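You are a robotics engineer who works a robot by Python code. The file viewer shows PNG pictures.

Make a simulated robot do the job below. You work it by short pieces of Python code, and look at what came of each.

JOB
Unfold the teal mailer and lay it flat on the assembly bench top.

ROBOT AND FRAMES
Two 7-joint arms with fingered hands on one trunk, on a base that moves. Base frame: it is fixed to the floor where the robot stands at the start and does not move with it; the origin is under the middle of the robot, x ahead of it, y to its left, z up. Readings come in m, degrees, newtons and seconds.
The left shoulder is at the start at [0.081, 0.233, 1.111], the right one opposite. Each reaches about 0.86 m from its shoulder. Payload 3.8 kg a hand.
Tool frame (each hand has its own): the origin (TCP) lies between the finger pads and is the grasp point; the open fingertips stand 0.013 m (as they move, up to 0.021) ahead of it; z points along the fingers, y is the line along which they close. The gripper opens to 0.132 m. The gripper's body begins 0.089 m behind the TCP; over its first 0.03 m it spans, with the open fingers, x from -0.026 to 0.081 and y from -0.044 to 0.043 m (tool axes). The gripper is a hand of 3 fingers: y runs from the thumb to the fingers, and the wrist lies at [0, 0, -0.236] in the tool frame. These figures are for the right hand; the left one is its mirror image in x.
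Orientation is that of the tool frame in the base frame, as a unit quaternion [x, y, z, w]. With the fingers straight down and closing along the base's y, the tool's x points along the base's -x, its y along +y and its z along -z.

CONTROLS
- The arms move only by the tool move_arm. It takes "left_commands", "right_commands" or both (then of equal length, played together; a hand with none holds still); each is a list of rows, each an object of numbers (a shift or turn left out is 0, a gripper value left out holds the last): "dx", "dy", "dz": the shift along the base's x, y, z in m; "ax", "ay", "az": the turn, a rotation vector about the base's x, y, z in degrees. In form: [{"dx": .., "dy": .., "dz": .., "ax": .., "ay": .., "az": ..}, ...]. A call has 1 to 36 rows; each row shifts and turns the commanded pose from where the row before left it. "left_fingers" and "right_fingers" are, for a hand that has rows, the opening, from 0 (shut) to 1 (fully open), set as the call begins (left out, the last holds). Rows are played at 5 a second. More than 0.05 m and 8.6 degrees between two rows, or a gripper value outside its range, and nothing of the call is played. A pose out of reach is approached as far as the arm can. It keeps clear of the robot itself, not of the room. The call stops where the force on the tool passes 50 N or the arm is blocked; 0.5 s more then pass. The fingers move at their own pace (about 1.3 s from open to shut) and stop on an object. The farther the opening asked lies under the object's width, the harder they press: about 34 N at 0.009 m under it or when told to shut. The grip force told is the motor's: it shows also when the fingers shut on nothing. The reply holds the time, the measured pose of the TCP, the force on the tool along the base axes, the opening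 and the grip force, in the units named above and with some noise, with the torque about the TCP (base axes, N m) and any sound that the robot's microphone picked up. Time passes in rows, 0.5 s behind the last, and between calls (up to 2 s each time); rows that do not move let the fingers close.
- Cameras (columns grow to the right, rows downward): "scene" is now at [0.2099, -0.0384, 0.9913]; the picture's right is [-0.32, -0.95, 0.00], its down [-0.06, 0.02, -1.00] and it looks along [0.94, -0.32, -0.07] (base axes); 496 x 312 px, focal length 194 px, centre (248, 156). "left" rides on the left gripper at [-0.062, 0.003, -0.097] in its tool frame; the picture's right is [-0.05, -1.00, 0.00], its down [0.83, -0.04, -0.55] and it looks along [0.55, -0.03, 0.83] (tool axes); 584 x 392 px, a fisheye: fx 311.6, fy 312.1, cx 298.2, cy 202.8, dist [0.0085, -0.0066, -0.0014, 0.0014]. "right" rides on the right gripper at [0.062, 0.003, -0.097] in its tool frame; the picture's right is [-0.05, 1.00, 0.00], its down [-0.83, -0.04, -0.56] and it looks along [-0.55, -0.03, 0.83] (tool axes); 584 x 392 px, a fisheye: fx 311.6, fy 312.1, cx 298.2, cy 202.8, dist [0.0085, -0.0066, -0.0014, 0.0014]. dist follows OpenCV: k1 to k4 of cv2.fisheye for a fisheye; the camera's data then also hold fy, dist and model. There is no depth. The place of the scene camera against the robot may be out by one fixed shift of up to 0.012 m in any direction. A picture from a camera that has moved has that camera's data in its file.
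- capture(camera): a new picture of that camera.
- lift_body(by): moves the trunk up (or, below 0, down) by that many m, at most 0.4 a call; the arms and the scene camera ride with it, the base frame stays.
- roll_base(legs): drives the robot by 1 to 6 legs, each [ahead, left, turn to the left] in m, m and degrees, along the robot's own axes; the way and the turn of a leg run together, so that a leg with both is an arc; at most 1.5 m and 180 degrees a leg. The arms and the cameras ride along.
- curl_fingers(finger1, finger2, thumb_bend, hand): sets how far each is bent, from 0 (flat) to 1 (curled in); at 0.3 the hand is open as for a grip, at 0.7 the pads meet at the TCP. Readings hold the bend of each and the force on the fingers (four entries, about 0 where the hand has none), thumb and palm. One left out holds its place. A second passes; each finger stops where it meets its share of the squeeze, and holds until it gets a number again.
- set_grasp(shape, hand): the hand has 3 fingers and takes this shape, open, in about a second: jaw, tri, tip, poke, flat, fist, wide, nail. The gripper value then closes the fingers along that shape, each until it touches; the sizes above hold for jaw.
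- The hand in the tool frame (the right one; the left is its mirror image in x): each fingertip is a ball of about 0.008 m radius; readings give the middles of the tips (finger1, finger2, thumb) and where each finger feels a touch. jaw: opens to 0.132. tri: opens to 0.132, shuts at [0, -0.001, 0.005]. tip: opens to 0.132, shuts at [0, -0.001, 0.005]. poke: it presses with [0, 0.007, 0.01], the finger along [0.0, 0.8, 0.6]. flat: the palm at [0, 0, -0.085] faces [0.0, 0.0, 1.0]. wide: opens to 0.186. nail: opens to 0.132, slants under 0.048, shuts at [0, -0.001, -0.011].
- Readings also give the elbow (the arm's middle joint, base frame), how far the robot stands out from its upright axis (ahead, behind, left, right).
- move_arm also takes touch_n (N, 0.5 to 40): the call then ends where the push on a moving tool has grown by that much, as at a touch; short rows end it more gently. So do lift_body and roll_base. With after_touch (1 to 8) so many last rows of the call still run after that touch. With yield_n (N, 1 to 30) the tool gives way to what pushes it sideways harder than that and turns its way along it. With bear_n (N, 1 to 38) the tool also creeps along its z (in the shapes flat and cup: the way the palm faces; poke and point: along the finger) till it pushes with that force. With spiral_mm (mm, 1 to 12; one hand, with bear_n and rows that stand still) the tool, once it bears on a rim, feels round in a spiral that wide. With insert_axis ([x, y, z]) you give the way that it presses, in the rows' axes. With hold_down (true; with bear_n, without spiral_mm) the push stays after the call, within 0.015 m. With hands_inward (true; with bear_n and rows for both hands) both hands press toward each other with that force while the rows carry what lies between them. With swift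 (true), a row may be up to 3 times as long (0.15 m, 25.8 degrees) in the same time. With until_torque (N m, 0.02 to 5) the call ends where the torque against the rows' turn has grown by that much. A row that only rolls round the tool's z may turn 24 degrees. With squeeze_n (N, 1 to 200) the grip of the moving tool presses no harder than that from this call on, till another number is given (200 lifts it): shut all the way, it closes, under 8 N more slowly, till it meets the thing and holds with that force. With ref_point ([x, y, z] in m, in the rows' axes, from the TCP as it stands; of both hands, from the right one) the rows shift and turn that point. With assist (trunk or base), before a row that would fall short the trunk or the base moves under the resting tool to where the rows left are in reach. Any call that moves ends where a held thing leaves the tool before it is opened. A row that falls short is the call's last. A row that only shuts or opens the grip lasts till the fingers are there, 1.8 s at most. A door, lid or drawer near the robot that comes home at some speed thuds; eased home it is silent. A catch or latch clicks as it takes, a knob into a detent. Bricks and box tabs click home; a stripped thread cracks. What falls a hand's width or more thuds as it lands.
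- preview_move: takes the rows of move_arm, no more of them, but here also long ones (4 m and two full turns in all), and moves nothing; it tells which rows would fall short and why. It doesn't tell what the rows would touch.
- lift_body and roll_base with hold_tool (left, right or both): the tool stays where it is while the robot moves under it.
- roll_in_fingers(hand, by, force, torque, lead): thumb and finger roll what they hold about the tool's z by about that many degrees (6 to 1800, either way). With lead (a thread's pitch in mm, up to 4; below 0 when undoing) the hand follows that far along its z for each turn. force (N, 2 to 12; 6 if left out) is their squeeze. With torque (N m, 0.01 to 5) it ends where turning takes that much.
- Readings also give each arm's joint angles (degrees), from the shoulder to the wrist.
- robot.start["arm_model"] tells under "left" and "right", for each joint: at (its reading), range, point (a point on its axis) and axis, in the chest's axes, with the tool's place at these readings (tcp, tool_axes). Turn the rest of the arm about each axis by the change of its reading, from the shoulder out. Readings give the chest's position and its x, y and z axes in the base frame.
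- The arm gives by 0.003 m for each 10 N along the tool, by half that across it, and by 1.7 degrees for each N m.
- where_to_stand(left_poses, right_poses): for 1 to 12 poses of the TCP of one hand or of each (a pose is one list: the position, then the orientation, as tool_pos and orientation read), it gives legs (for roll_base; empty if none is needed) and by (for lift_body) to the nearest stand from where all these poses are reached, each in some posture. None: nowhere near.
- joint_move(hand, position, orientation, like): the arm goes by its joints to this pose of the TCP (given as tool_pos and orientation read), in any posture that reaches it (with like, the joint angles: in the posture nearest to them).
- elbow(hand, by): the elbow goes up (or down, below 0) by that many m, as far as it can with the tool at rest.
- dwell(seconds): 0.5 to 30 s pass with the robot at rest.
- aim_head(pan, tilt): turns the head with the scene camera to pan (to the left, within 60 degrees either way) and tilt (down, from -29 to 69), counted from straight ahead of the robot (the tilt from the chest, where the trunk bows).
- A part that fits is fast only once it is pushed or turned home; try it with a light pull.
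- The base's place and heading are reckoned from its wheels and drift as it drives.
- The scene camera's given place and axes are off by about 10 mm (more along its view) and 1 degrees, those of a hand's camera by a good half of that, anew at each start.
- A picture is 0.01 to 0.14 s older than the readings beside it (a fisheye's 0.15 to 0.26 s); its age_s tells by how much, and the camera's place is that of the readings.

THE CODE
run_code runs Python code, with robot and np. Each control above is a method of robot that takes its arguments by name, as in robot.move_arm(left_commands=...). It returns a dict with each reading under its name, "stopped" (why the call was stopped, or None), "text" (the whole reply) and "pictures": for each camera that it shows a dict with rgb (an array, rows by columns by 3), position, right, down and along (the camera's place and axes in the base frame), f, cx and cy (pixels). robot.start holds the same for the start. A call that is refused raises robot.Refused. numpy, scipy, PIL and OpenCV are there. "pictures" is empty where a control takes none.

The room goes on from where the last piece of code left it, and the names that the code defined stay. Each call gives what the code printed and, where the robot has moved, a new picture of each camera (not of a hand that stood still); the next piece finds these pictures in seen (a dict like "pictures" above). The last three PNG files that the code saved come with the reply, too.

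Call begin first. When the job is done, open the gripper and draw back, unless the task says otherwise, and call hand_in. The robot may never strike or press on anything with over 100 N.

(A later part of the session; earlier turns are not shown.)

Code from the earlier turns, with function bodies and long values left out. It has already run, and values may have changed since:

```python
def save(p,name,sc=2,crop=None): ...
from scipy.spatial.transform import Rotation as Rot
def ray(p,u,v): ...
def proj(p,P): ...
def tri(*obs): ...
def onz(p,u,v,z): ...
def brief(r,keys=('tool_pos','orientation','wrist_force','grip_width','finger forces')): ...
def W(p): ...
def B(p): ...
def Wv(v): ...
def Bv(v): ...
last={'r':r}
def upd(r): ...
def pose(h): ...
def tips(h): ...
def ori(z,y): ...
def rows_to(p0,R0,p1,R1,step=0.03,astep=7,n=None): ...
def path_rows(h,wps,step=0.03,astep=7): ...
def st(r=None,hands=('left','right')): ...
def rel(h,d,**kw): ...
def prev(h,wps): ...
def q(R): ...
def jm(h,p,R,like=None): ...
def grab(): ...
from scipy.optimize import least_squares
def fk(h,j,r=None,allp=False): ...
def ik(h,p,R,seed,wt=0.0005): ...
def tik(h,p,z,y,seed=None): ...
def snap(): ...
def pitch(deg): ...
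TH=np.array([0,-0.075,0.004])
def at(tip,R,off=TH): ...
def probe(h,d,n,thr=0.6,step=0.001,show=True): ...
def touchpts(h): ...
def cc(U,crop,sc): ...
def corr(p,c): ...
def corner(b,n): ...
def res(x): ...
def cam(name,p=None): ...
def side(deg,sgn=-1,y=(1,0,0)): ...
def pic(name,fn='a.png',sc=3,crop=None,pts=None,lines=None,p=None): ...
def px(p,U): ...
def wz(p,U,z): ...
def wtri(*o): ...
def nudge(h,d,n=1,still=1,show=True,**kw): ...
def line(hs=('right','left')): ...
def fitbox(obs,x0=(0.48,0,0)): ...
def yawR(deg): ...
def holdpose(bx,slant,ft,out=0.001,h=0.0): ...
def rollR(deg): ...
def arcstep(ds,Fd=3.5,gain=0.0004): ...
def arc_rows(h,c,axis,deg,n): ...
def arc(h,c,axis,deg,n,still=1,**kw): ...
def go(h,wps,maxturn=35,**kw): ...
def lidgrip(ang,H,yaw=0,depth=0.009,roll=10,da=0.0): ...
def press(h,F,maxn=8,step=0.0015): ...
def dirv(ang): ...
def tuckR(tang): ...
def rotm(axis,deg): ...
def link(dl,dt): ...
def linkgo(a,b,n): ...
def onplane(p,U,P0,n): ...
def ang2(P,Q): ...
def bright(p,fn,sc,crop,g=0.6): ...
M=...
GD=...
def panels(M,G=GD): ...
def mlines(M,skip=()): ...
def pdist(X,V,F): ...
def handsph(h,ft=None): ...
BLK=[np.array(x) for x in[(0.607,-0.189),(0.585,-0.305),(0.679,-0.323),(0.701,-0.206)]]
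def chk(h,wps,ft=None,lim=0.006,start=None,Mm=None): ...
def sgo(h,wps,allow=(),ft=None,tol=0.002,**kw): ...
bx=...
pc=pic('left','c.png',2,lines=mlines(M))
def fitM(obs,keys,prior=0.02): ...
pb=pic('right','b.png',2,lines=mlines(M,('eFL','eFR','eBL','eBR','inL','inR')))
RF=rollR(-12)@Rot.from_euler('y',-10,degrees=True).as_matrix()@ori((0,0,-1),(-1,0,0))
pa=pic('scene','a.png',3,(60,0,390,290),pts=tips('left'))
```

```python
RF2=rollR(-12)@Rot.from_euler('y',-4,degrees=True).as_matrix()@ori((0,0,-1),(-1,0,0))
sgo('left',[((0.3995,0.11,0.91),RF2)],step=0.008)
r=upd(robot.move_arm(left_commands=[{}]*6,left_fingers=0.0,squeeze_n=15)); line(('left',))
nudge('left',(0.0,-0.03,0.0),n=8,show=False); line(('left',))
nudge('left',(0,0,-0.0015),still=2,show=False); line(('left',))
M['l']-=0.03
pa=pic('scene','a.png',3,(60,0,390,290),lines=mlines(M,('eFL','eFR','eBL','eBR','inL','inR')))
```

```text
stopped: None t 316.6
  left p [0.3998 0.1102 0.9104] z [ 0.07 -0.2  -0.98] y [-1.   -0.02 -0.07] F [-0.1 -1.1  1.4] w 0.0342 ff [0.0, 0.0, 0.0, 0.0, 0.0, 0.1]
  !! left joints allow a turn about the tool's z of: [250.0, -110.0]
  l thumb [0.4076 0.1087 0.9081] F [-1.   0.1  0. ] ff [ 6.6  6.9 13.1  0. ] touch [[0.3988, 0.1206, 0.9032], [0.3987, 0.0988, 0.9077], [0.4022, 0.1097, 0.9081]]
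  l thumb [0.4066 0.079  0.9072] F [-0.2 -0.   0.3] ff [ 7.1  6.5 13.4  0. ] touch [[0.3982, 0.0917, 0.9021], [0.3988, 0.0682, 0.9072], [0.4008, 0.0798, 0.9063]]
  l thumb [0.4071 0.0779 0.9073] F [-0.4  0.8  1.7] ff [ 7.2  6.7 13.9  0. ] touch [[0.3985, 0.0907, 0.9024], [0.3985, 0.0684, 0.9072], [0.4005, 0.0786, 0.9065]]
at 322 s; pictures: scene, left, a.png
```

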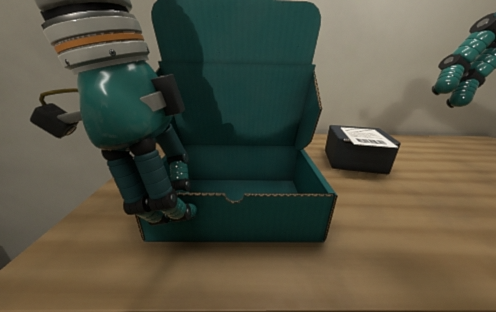

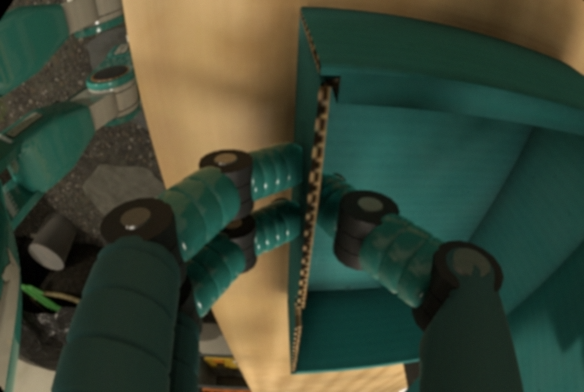

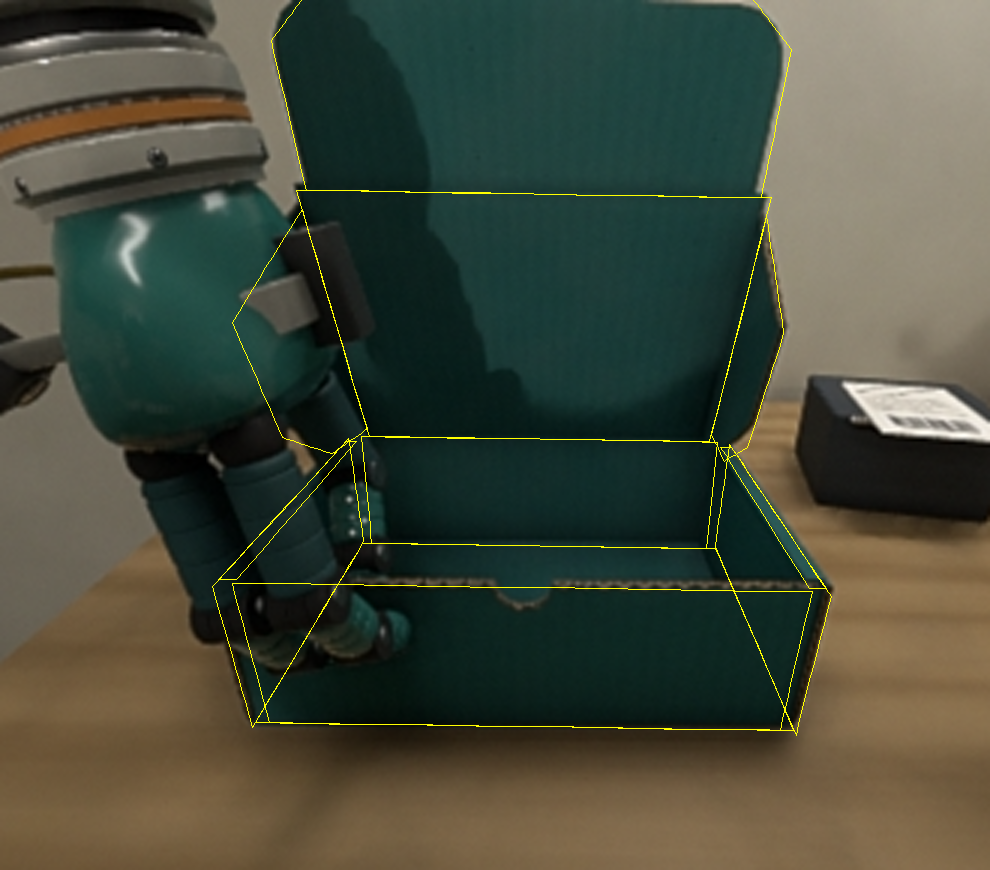

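```python
nudge('left',(0,0,-0.002),still=2,show=False); line(('left',))
fitM([(pa,'sideR',2,(831,590)),(pa,'front',(1,2),(620,583)),(pa,'front',(1,2),(430,581)),(pa,'lid',1,(769,194)),(pa,'lid',2,(297,185))],['a','l','yaw','lid'],prior=0.3)
def tuckgrip(Mm,s=0.040,ins=0.016):
    V,F=panels(Mm)['tuck']; return F[0]+s*F[1]-(GD['wt']-ins)*F[2], ori(F[2],-F[3])
p,R=tuckgrip(M); print(p,R)
M2=dict(M,lid=-13,tuck=13); p2,R2=tuckgrip(M2); print(p2,R2)
prev('right',[((0.45,-0.2,1.09),ori((0,1,-0.2),(1,0,0))),(p-R[:,2]*0.05,R),(p,R),(p2,R2)])
```

```text
l thumb [0.4071 0.0778 0.9069] F [-0.7  0.5  5.5] ff [ 7.8  7.3 14.8  0. ] touch [[0.3987, 0.0904, 0.902], [0.3991, 0.0679, 0.9074], [0.4017, 0.079, 0.9065]]
{'a': 0.4683, 'l': 0.0267, 'yaw': -25.1632, 'lid': 32.8609} res [-15.7 -33.6 -19.8  -0.8   8.4   8.1  12.9   7.4]
[ 0.4332 -0.0496  1.0901] [[-0.3075  0.8513  0.4252]
 [ 0.1445 -0.3999  0.9051]
 [ 0.9405  0.3397  0.    ]]
[ 0.551  -0.1049  1.1   ] [[ 0.0946  0.9001  0.4252]
 [-0.0444 -0.4229  0.9051]
 [ 0.9945 -0.1045  0.    ]]
every row is in reach
right fingertips at the last pose, as now bent (base frame): [[0.758, -0.452, 1.107], [0.756, -0.45, 1.084], [0.69, -0.402, 1.104]]
at 322 s; pictures: scene
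```

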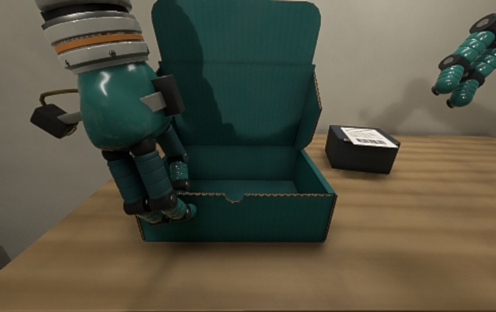

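```python
M.update(a=0.472,l=0.019,yaw=0,lid=25)
fitM([(pa,'sideR',1,(831,590)),(pa,'front',(1,2),(620,583)),(pa,'front',(1,2),(430,581)),(pa,'lid',1,(769,194)),(pa,'lid',2,(297,185))],['a','l','yaw','lid'],prior=0.3)
p,R=tuckgrip(M); print(p,R)
M2=dict(M,lid=-13,tuck=13); p2,R2=tuckgrip(M2); print(p2,R2)
prev('right',[((0.45,-0.2,1.09),ori((0,1,-0.2),(1,0,0))),(p-R[:,2]*0.05,R),(p,R),(p2,R2)])
```

```text
{'a': 0.4742, 'l': 0.0183, 'yaw': 0.6795, 'lid': 24.7263} res [-0.1 -0.  -0.5 -0.8 -0.7  0.5  0.8  0.9]
[ 0.5003 -0.0654  1.0996] [[-0.2032  0.9791 -0.0119]
 [-0.0024  0.0116  0.9999]
 [ 0.9791  0.2032  0.    ]]
[ 0.606  -0.0641  1.1   ] [[ 0.1045  0.9945 -0.0119]
 [ 0.0012  0.0118  0.9999]
 [ 0.9945 -0.1045 -0.    ]]
every row is in reach
right fingertips at the last pose, as now bent (base frame): [[0.825, -0.405, 1.107], [0.823, -0.405, 1.084], [0.743, -0.39, 1.104]]
at 322 s; pictures: scene
```

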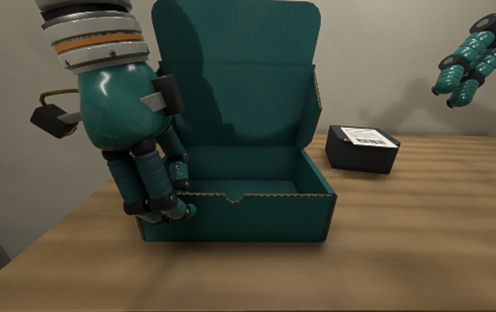

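```python
sgo('right',[((0.45,-0.2,1.09),ori((0,1,-0.2),(1,0,0))),(p-R[:,2]*0.05,R)],maxturn=60,fingers=0.25,step=0.025)
sgo('right',[(p,R)],step=0.01)
line()
pb=pic('right','b.png',2,lines=mlines(M,('eFL','eFR','eBL','eBR','inL','inR')))
```

```text
stopped: None t 325.5
  right p [ 0.501  -0.118   1.0987] z [-0.01  1.   -0.  ] y [0.98 0.01 0.2 ] F [-0.3 -0.1 -0.7] w 0.0328 ff [0.0, 0.0, 0.0, 0.2, 0.0, 0.1]
  !! left_touch: [[-0.012, 0.0004, 0.0055], [0.011, 0.0004, 0.0048], [-0.0001, -0.0022, 0.0031]]
  !! right joints allow a turn about the tool's z of: [180.0, -190.0]
stopped: None t 327.1
  right p [ 0.4976 -0.0635  1.1004] z [-0.01  1.    0.  ] y [0.98 0.01 0.2 ] F [ 1.1  0.2 -0.2] w 0.0328 ff [0.0, 0.1, 0.1, 0.0, 0.0, 0.0]
  !! left_touch: [[-0.0123, 0.0012, 0.0064], [0.011, 0.0013, 0.0064], [0.0007, -0.0025, 0.0029]]
  !! right joints allow a turn about the tool's z of: [180.0, -190.0]
  r thumb [ 0.472  -0.0592  1.0945] F [ 1.1  0.2 -0.2] ff [0.  0.1 0.  0. ] touch None
  l thumb [0.4072 0.0779 0.9072] F [-0.4  0.8  4.5] ff [ 7.4  7.2 14.3  0. ] touch [[0.3987, 0.0901, 0.9009], [0.3985, 0.0673, 0.9058], [0.4021, 0.0782, 0.9073]]
at 327 s; pictures: scene, right, b.png
```

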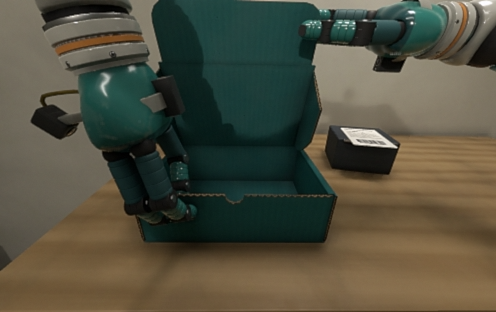

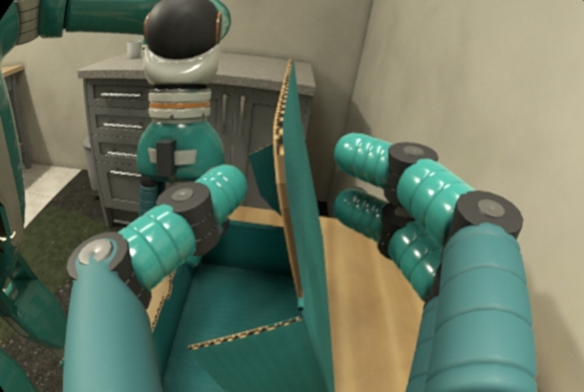

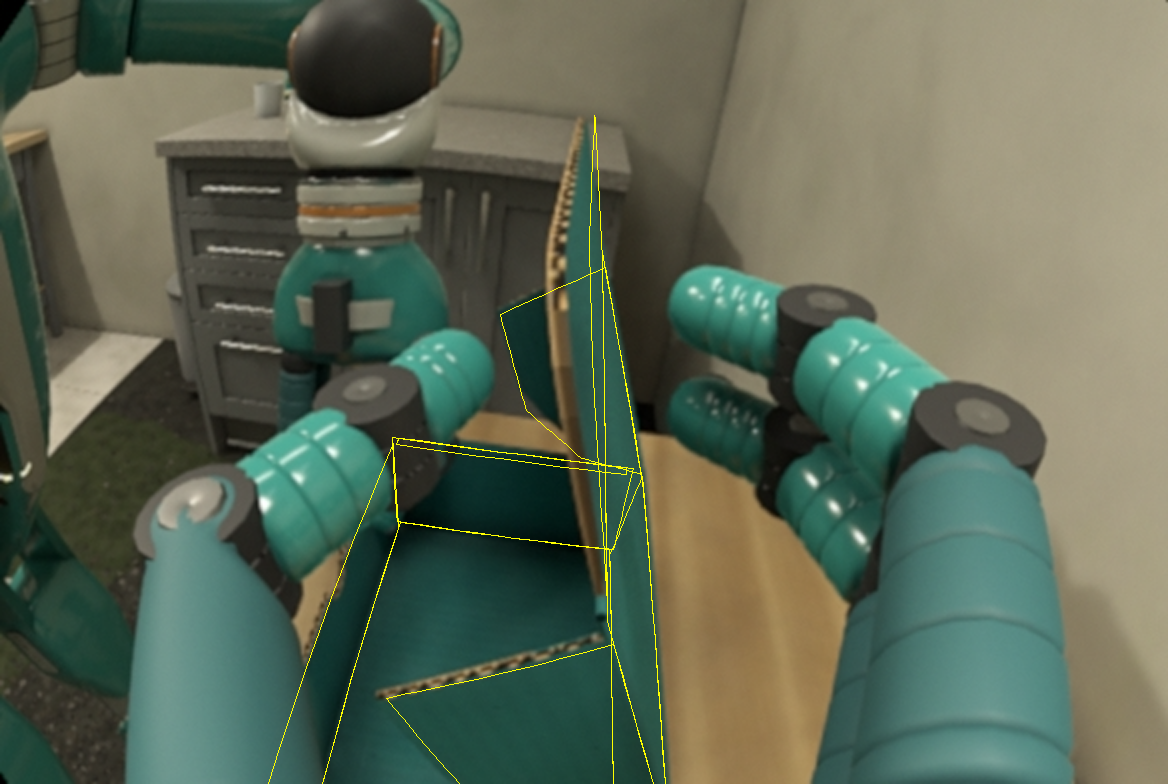

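```python
SK=('eFL','eFR','eBL','eBR','inL','inR')
fitM([(pb,'tuck',(0,1),(570,400)),(pb,'tuck',(0,1),(598,580)),(pb,'tuck',3,(583,120)),(pb,'dustR',1,(377,694))],['lid','tuck','dustR'],prior=0.2)
p,R=tuckgrip(M); go('right',[(p,R)],step=0.005)
r=upd(robot.move_arm(right_commands=[{}]*6,right_fingers=0.0,squeeze_n=10))
def rep(tag='',h='right'):
    r=last['r'];o='left' if h=='right' else 'right'
    print(tag,'F',Wv(r[h+'_wrist_force']).round(1),'M',Wv(r[h+'_moment']).round(2),'ff',np.array(r[h+'_finger forces'])[[0,1,4]],'w',r[h+'_grip_width'],'other',Wv(r[o+'_wrist_force']).round(1),r['stopped'] or '','SHORT' if 'short' in r['text'] else '',[l for l in r['text'].split('\n') if any(w in l.lower() for w in('sound','heard','click','thud','crack','microph'))] or '')
l0,t0=M['lid'],M['tuck']
for k in range(4):
    wps=[tuckgrip(dict(M,lid=l0+(-14-l0)*s,tuck=t0+(8-t0)*s)) for s in np.linspace(k/4,(k+1)/4,4)[1:]]
    r=upd(robot.move_arm(right_commands=path_rows('right',wps,step=0.012)+[{}]*2)); rep(k)
    if np.linalg.norm(r['right_wrist_force'])>7: break
pb0=pic('right','a.png',2,lines=mlines(dict(M,lid=-14,tuck=8),SK))
r=upd(robot.move_arm(right_commands=[{}]*6,right_fingers=0.75)); line()
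pb=pic('right','b.png',2,lines=mlines(dict(M,lid=0,tuck=0),SK))
```

```text
{'lid': 25.4023, 'tuck': -5.2793, 'dustR': 92.9728} res [ 0.1  1.3  0.4 -1.4  3.3  1. ]
stopped: None t 327.6
  right p [ 0.4989 -0.0664  1.1002] z [-0.01  1.    0.  ] y [0.97 0.01 0.24] F [ 0.3  0.5 -0.6] w 0.0328 ff [0.0, 0.1, 0.1, 0.0, 0.0, 0.0]
  !! left_touch: [[-0.012, 0.0011, 0.0058], [0.011, 0.0008, 0.0059], [0.0, -0.0022, 0.0032]]
  !! right joints allow a turn about the tool's z of: [180.0, -190.0]
0 F [-1.  -0.6  2.2] M [ 0.05  0.03 -0.02] ff [ 6.2  3.5 10.3] w 0.0 other [1.6 0.3 4.6]   
1 F [-0.6  2.1  5.3] M [0.04 0.06 0.  ] ff [ 6.7  3.1 10.3] w 0.0 other [ 1.1 -0.3  4.4]   
2 F [0.1 1.2 6.9] M [ 0.05  0.04 -0.05] ff [ 6.7  3.3 10.2] w 0.0 other [0.7 0.7 5.1]   
  r thumb [ 0.5233 -0.0609  1.1122] F [-0.3  0.1 -0.4] ff [0.1 0.  0.  0. ] touch None
  l thumb [0.408  0.0785 0.9066] F [0.1 0.2 3.1] ff [ 8.2  7.  15.3  0. ] touch [[0.3976, 0.0905, 0.9018], [0.3988, 0.0674, 0.9065], [0.4024, 0.0788, 0.9062]]
at 337 s; pictures: scene, right, a.png, b.png
```

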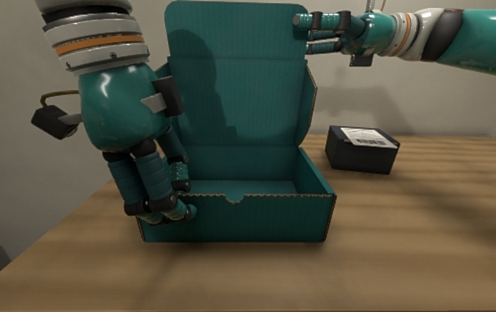

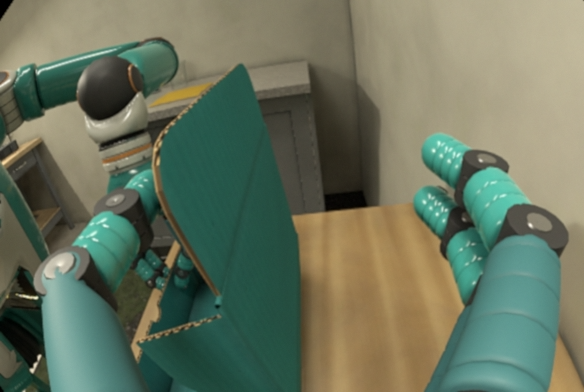

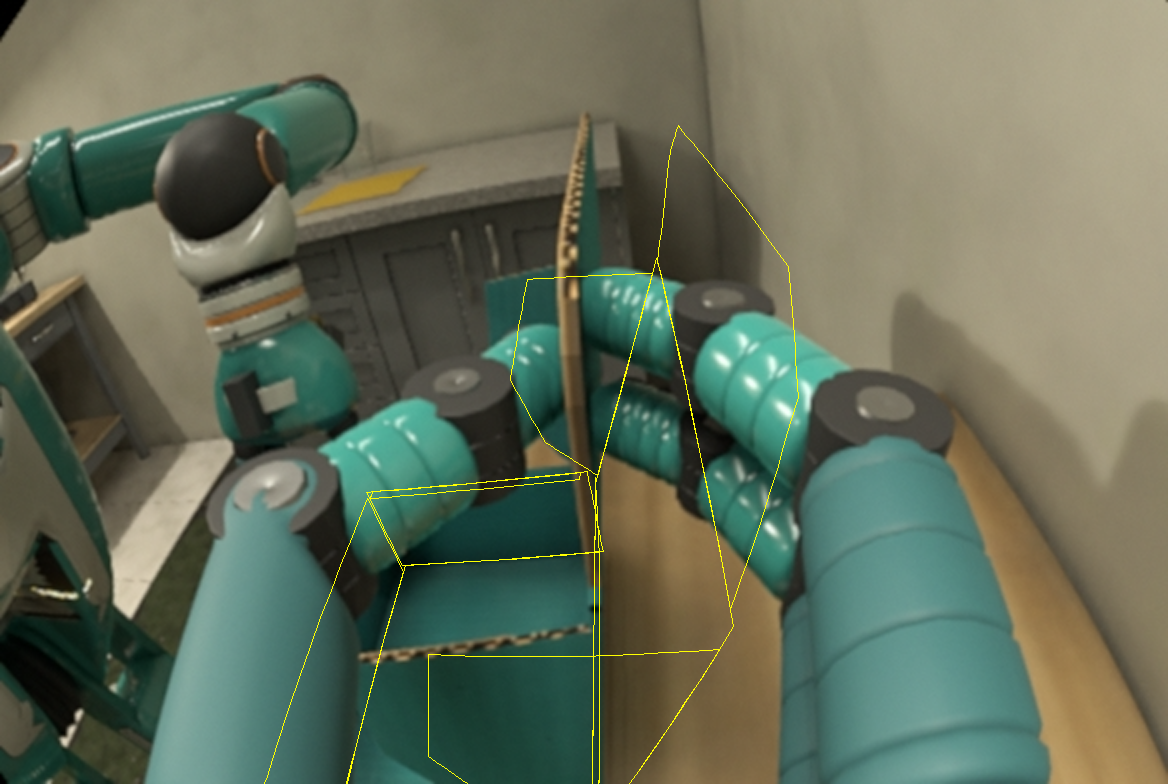

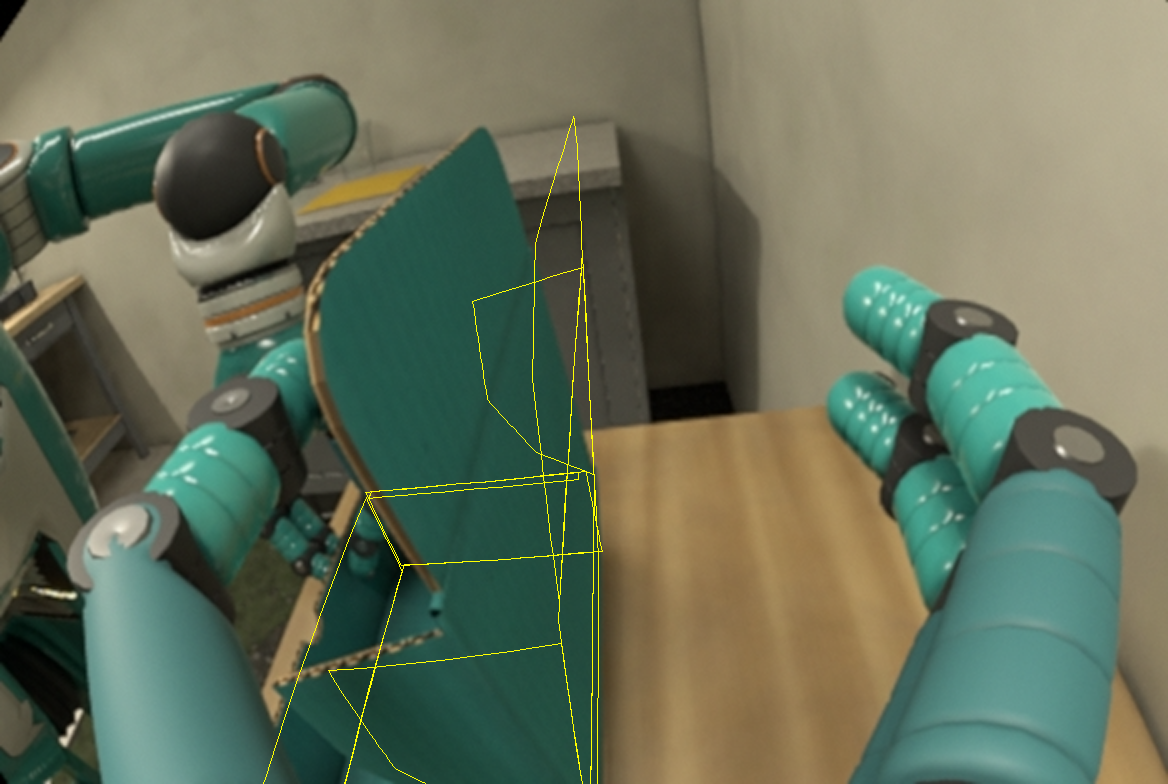

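```python
M.update(lid=9,tuck=3)
fitM([(pb,'tuck',(0,1),(325,400)),(pb,'tuck',(0,1),(433,585)),(pb,'tuck',3,(481,128)),(pb,'dustR',1,(277,685)),(pb,'lid',(2,3),(575,400))],['lid','tuck','dustR','back'],prior=0.1)
r=upd(robot.dwell(seconds=15))
pb=pic('right','b.png',2,lines=mlines(M,SK))
```

```text
{'lid': 5.6385, 'tuck': 3.9324, 'dustR': 91.9969, 'back': 86.5463} res [ 0.3 -0.2  0.8  0.8  1.7  0.7 -3.2]
at 352 s; pictures: scene, b.png
```

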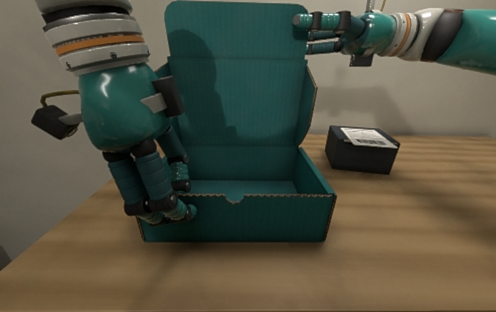

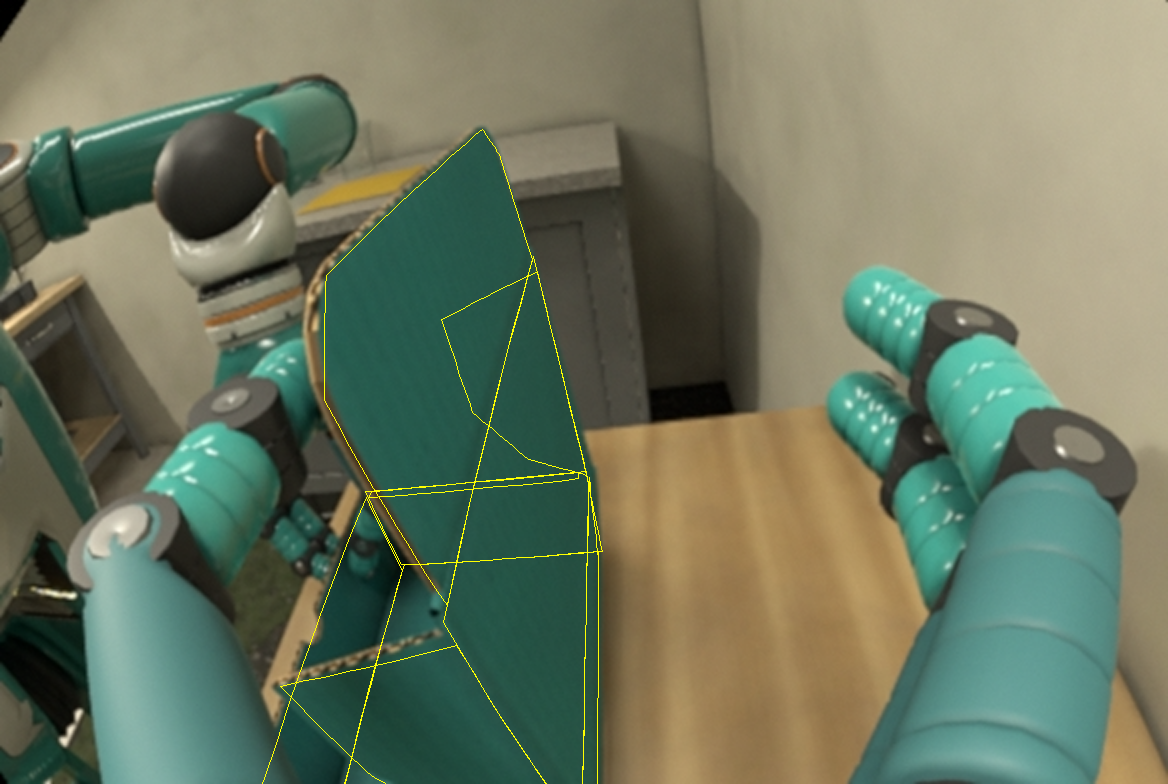

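```python
r=upd(robot.move_arm(right_commands=[{}]*6,right_fingers=0.1))
M['back']=85
p,R=tuckgrip(dict(M,lid=-16,tuck=0),s=0.036); p=p+R[:,1]*0.006; print(p)
go('right',[(p,R)],step=0.008); rep()
pb0=pic('right','a.png',2,lines=mlines(dict(M,lid=-16,tuck=0),SK))
p,R=tuckgrip(dict(M,lid=0,tuck=0))
go('right',[(p,R)],step=0.008,fingers=0.5); rep()
pb=pic('right','b.png',2,lines=mlines(dict(M,lid=0,tuck=0),SK))
```

```text
[ 0.6238 -0.0639  1.0901]
stopped: None t 356.9
  right p [ 0.6261 -0.0666  1.0851] z [-0.01  1.    0.  ] y [ 0.93  0.01 -0.36] F [-0.2  0.4  0.4] w 0.013 ff [0.0, 0.1, 0.1, 0.0, 0.5, 0.2]
  !! left_touch: [[-0.0119, 0.0025, 0.0053], [0.0117, 0.0007, 0.0051], [-0.0001, -0.0022, 0.0033]]
  !! right_touch: [-, -, [0.0001, -0.0067, 0.0038]]
  !! right joints allow a turn about the tool's z of: [150.0, -200.0]
 F [-0.2  0.4  0.4] M [-0.03 -0.02  0.01] ff [0.  0.1 0.5] w 0.013 other [-0.2  1.1  3.6]   
stopped: None t 358.9
  right p [ 0.5685 -0.0631  1.1096] z [-0.01  1.   -0.01] y [ 1.    0.   -0.09] F [ 0.4  0.1 -0.3] w 0.0655 ff [0.0, 0.0, 0.0, 0.0, 0.0, 0.1]
  !! left_touch: [[-0.012, 0.0021, 0.0053], [0.0108, 0.0011, 0.0045], [0.0009, -0.0021, 0.0031]]
  !! right joints allow a turn about the tool's z of: [160.0, -200.0]
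 F [ 0.4  0.1 -0.3] M [-0.01 -0.   -0.02] ff [0. 0. 0.] w 0.0655 other [-0.3  0.6  4.7]
at 359 s; pictures: scene, right, a.png, b.png
```

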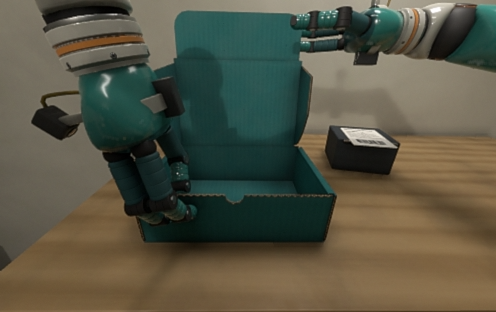

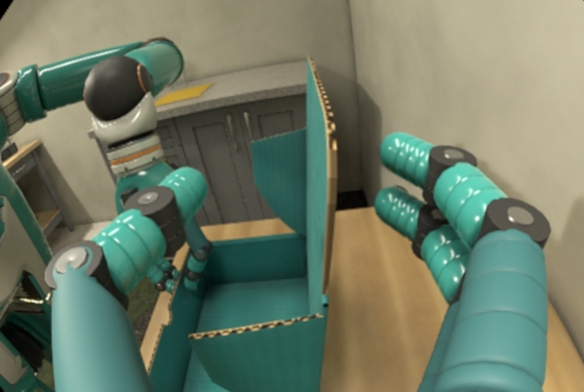

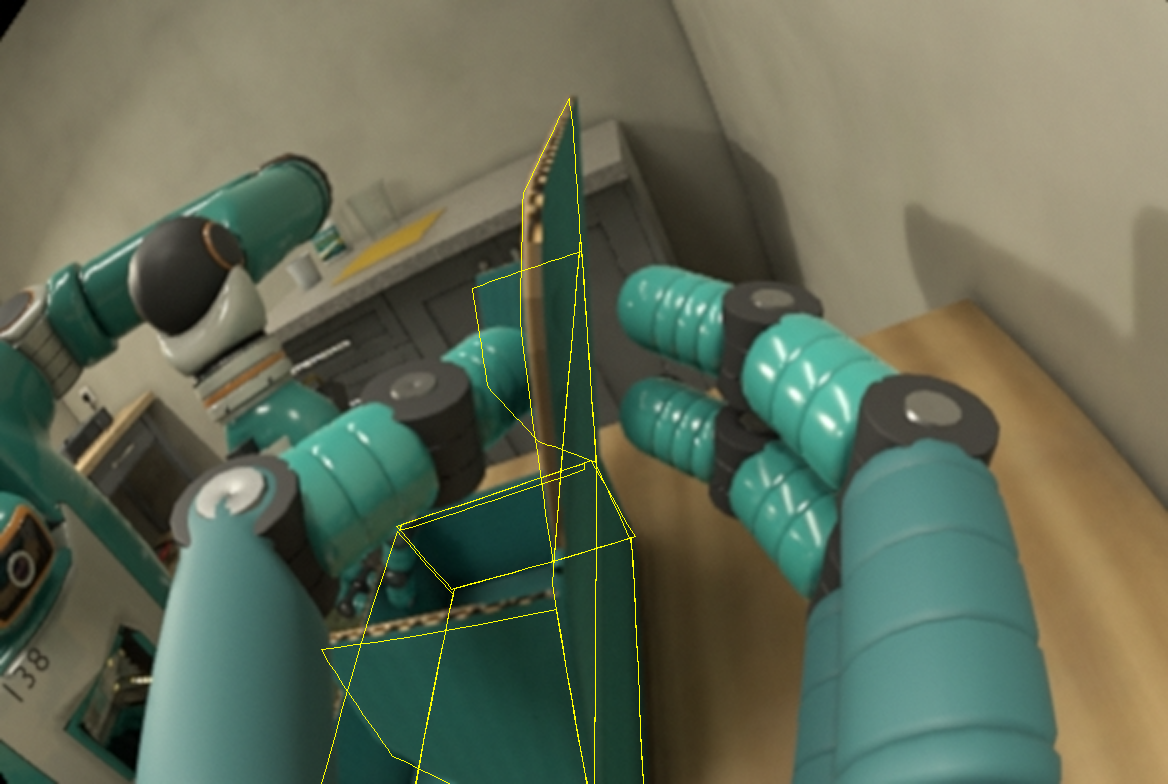

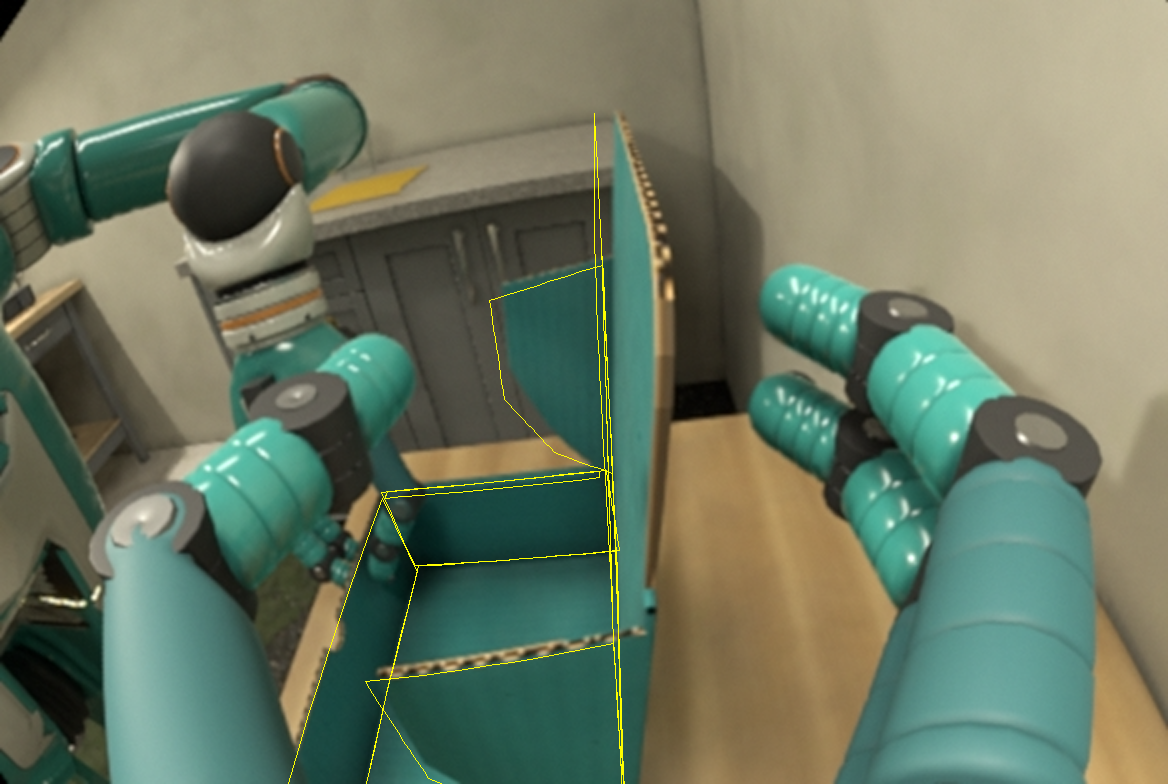

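```python
M.update(lid=-2.5,tuck=0)
def flap_pt(name,ang,r_,t_,Mm=None,off=0.0095):
    V,F=panels(dict(Mm or M,**{name:ang}))[name]; return F[0]+r_*F[1]+t_*F[2]+off*F[3]
print(panels(M)['dustR'][0].round(3),flap_pt('dustR',92,0.048,-0.018),flap_pt('dustR',0,0.048,-0.018))
RD=ori((0.8,0.1,-0.6),(0,-1,0))
j=tik('right',at(flap_pt('dustR',92,0.048,-0.018),RD)[0].round(3),RD[:,2],RD[:,1],seed=last['r']['right_joint angles'])
print(last['r']['right_joint angles'])
p,R=pose('right')
w1=[(p+[0,-0.08,0],None),((0.46,-0.22,1.08),ori((0.4,0.6,-0.6),(0.8,-0.5,0))),at((0.45,-0.10,1.04),RD),at((0.455,-0.066,0.99),RD),at(flap_pt('dustR',92,0.048,-0.018,off=0.016),RD)]
print(chk('right',w1,ft=[[0.012,0.074,0.005],[-0.012,0.074,0.005],[0,-0.075,0.004]],lim=0.02))
prev('right',w1+[at(flap_pt('dustR',-25,0.048,-0.018),RD)])
```

```text
[[ 0.572 -0.085  1.059]
 [ 0.507 -0.084  1.045]
 [ 0.499 -0.084  0.984]
 [ 0.521 -0.084  0.945]
 [ 0.555 -0.085  0.93 ]] [ 0.5135 -0.0746  0.9837] [ 0.552  -0.1333  0.9787]
right [ 0.516 -0.15   0.982] [ 0.796   0.0995 -0.597 ] [ 0.0796 -0.995  -0.0597] j [ 34.  21. -16. 129.   8. -95. 122.] err 0.000 0.0 margin 15 elbow [ 0.18 -0.33  0.91] wrist [ 0.33 -0.17  1.12]
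[61.0, 40.1, -26.9, 66.3, 138.5, -69.8, 19.6]
{'dustR': (0.0014, 'f2.2', 'wp4 1.00')}
every row is in reach
right fingertips at the last pose, as now bent (base frame): [[0.733, -0.578, 0.976], [0.718, -0.575, 0.958], [0.735, -0.494, 0.973]]
at 359 s; pictures: scene
```

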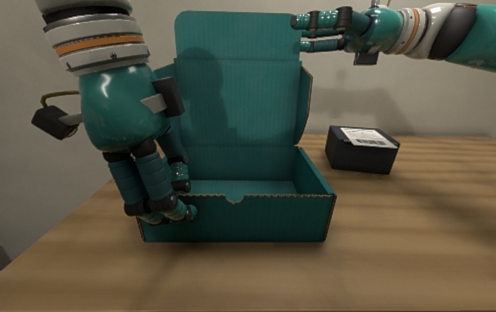

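```python
go('right',w1[:1],quiet=True)
go('right',w1[1:4],fingers=1.0,maxturn=70,step=0.025)
go('right',[at(flap_pt('dustR',92,0.048,-0.018,off=0.02),RD)],step=0.012); rep()
def sweep(h,name,a0,a1,r_,t_,R,off=TH,da=8,**kw):
    n=int(np.ceil(abs(a1-a0)/da)); return go(h,[at(flap_pt(name,a,r_,t_),R,off) for a in np.linspace(a0,a1,n+1)],step=0.008,quiet=True,**kw)
for a0,a1 in[(92,55),(55,15),(15,-18)]:
    sweep('right','dustR',a0,a1,0.048,-0.018,RD); rep(a1)
pb0=pic('right','a.png',2,lines=mlines(dict(M,dustR=-18),SK))
sweep('right','dustR',-18,25,0.048,-0.018,RD)
pb=pic('right','b.png',2,lines=mlines(dict(M,dustR=0),SK))
```

```text
stopped: None t 364.7
  right p [ 0.458  -0.1422  0.9852] z [ 0.8  0.1 -0.6] y [ 0.08 -0.99 -0.06] F [-0.2 -0.8 -0.3] w 0.1317 ff [0.0, 0.1, 0.0, 0.0, 0.1, 0.0]
  !! left_touch: [[-0.0118, 0.0019, 0.0051], [0.011, 0.0017, 0.0052], [-0.0001, -0.0014, 0.0032]]
  !! right joints allow a turn about the tool's z of: [80.0, -360.0]
stopped: None t 366.0
  right p [ 0.5174 -0.138   0.9817] z [ 0.8  0.1 -0.6] y [ 0.08 -1.   -0.06] F [-0.5 -0.   0.1] w 0.1317 ff [0.0, 0.0, 0.1, 0.0, 0.1, 0.1]
  !! left_touch: [[-0.0118, 0.002, 0.0045], [0.0107, 0.0004, 0.0047], [0.0003, -0.0017, 0.004]]
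  !! right joints allow a turn about the tool's z of: [80.0, -360.0]
 F [-0.5 -0.   0.1] M [-0.01  0.02 -0.01] ff [0.  0.  0.1] w 0.1317 other [0.1 1.5 3.6]   
55 F [-0.1  0.6 -0.9] M [-0.03 -0.01  0.03] ff [0.  0.  0.8] w 0.1308 other [0.1 0.3 5. ]   
15 F [-0.3  1.3  1.5] M [0.05 0.01 0.03] ff [0.2 0.  0.7] w 0.1313 other [-0.2  1.3  4.4]   
-18 F [-0.3 -0.3 -0.2] M [0.03 0.01 0.07] ff [0.  0.  0.5] w 0.1318 other [ 1.2 -0.2  4.1]
at 373 s; pictures: scene, right, a.png, b.png
```

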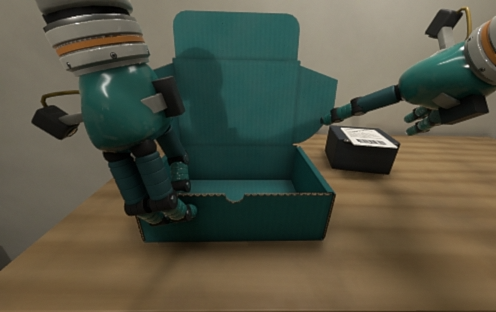

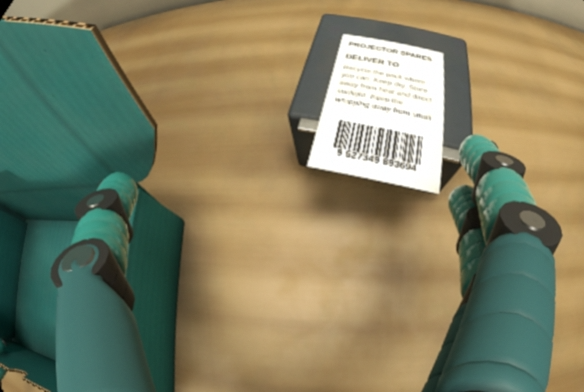

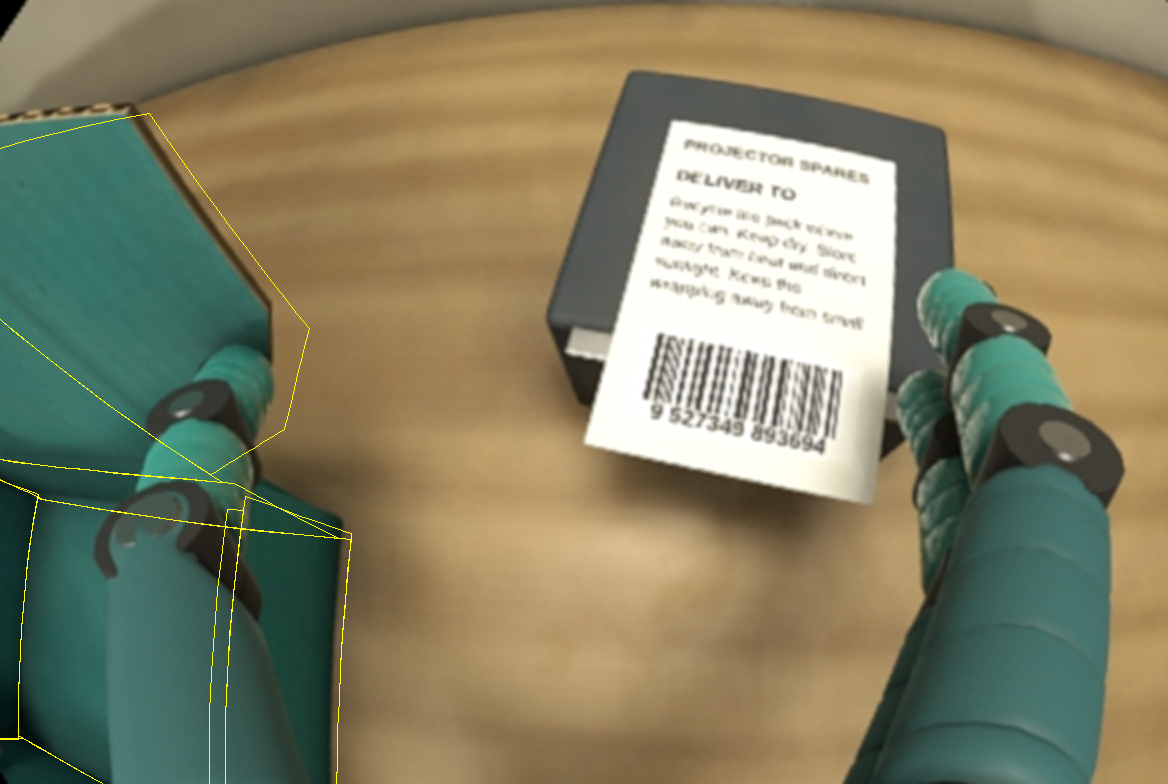

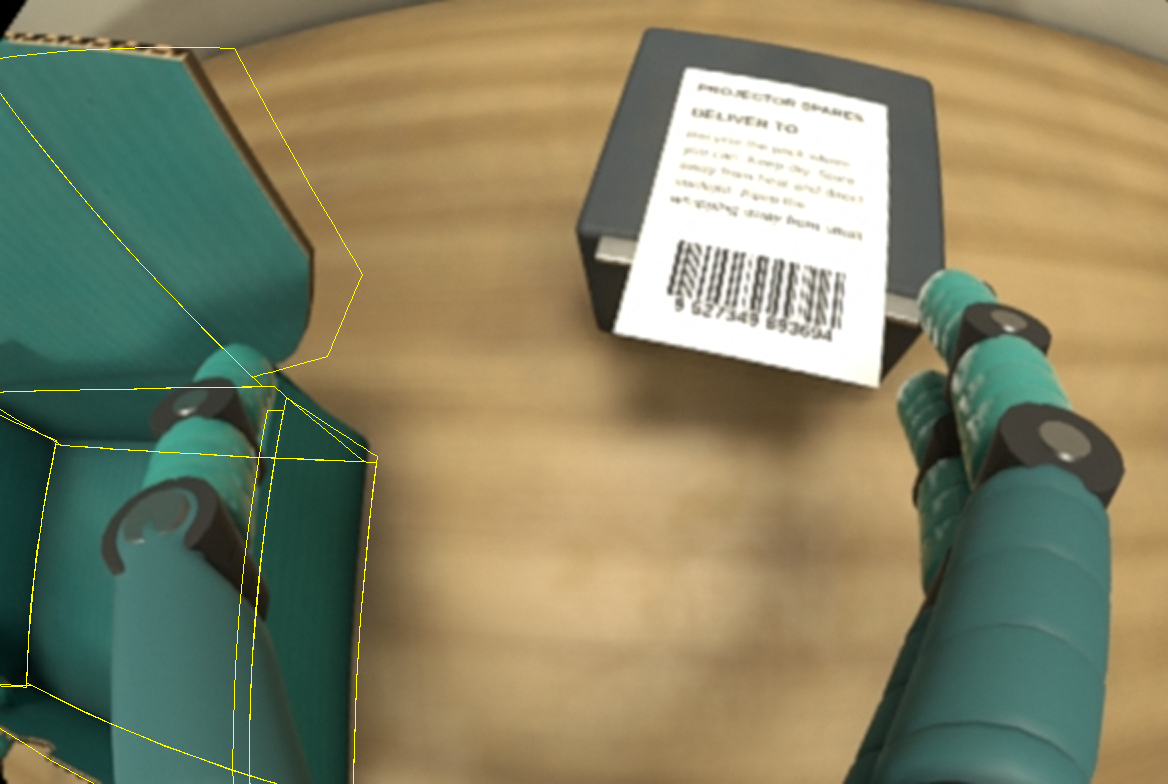

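```python
pa=pic('scene','a.png',5,(170,0,390,260),lines=mlines(dict(M,dustR=0),SK))
pb=pic('right','b.png',3,(0,0,300,392))
```

```text
at 373 s; pictures: a.png, b.png
```

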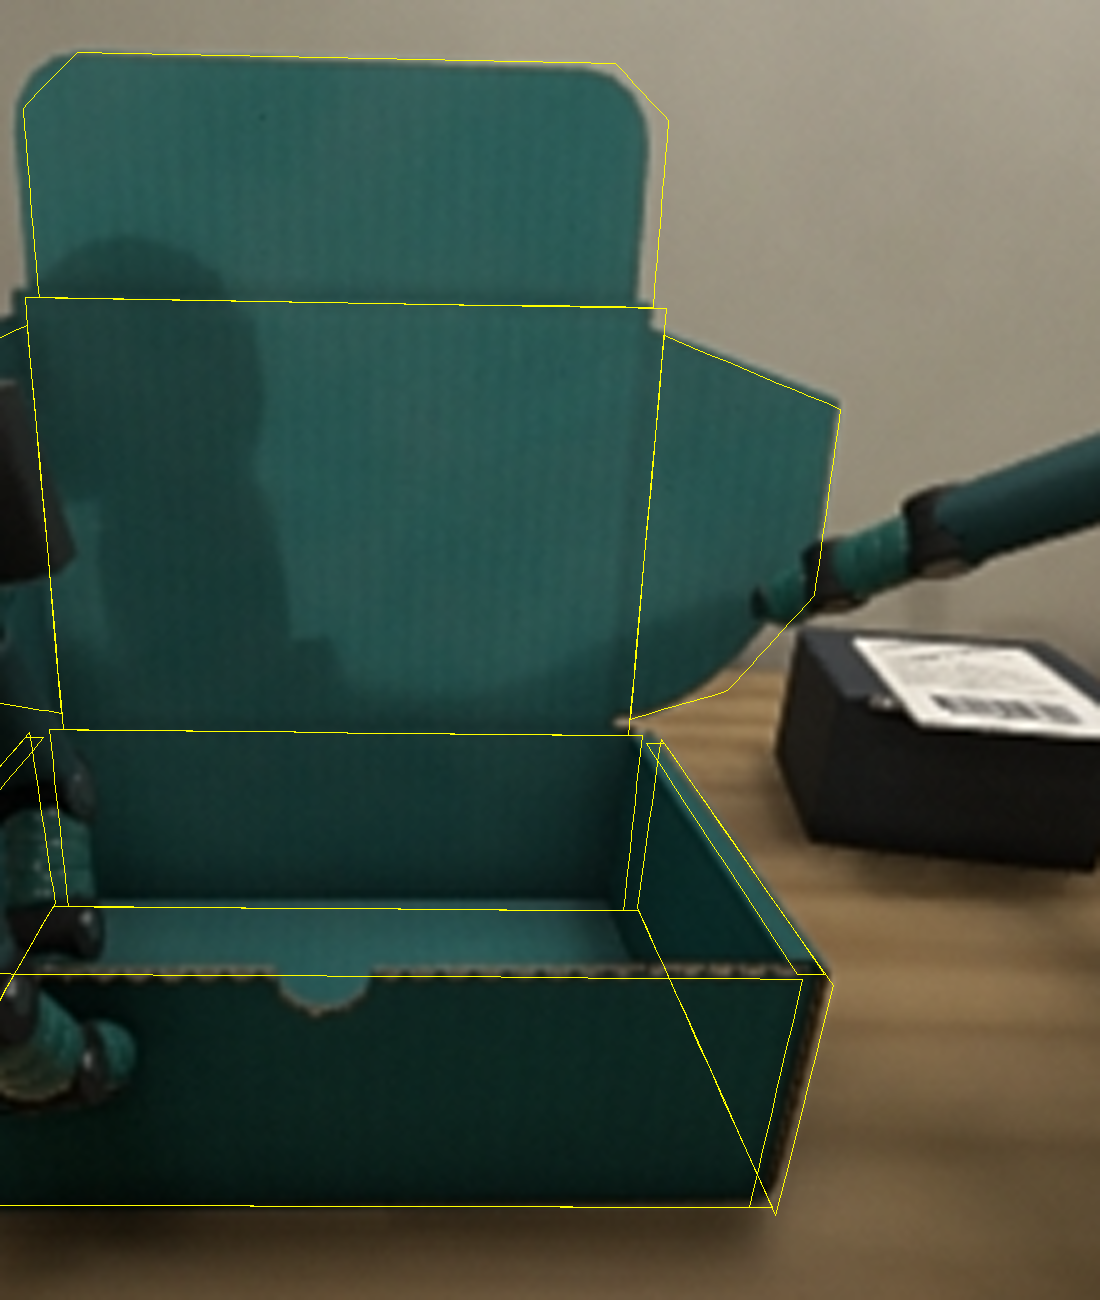

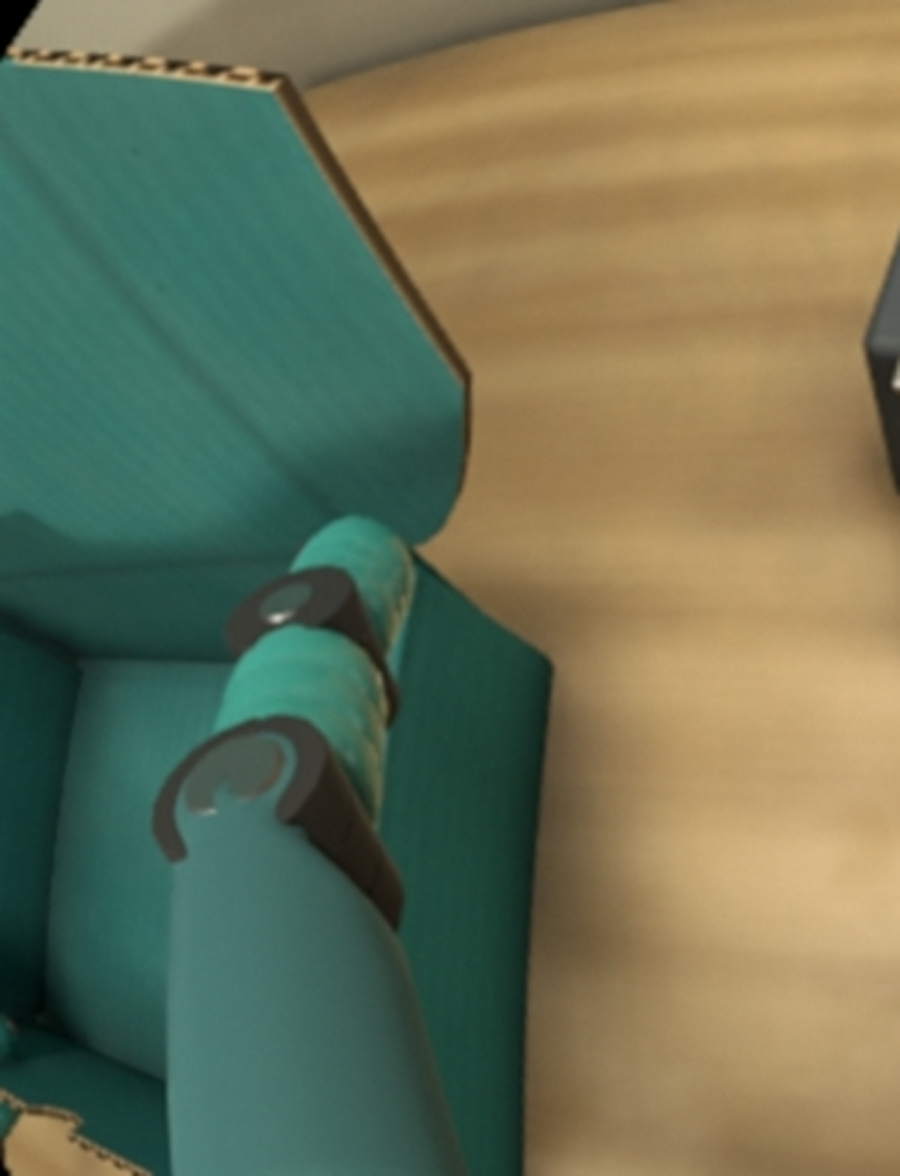

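```python
M['dustR']=5
fitM([(pa,'lid',1,(652,304)),(pa,'lid',2,(14,292)),(pa,'sideR',1,(827,977)),(pa,'sideR',0,(770,1198)),(pa,'front',(1,2),(500,970)),(pa,'front',(1,2),(200,970)),(pa,'dustR',1,(838,402)),
(pb,'dustR',1,(282,80)),(pb,'dustR',(1,2),(440,340)),(pb,'sideR',3,(548,665)),(pb,'lid',(0,1),(150,318)),(pb,'lid',(0,1),(20,140)),(pb,'lid',(0,3),(100,570))],['a','l','yaw','lid','dustR','dust','back'],prior=0.1)
print(wtri((pa,(838,402)),(pb,(282,80))))
```

```text
{'a': 0.4763, 'l': 0.0211, 'yaw': 2.313, 'lid': -1.6482, 'dustR': 7.9077, 'dust': 0.0588, 'back': 84.1951} res [-1.4  0.9 -1.2  1.  -1.3 -1.1 -0.8  0.1  0.3 -0.3 -4.5  0.8  1.7  2.8
  0.8  1.7  0.2 -2.4  0.9  1.9]
(array([ 0.5644, -0.143 ,  1.0408]), [0.0012, 0.0012])
at 373 s; pictures: none, as the robot has not moved
```

```python
sweep('right','dustR',25,-27,0.045,-0.014,RD); rep()
sweep('right','dustR',-27,25,0.045,-0.014,RD)
pa=pic('scene','a.png',5,(170,0,390,260))
pb=pic('right','b.png',3,(0,0,300,392))
```

```text
F [-1.1 -0.   0.1] M [0.01 0.   0.13] ff [0.  0.  1.1] w 0.1318 other [ 0.9 -0.1  3.8]
at 377 s; pictures: scene, right, a.png, b.png
```

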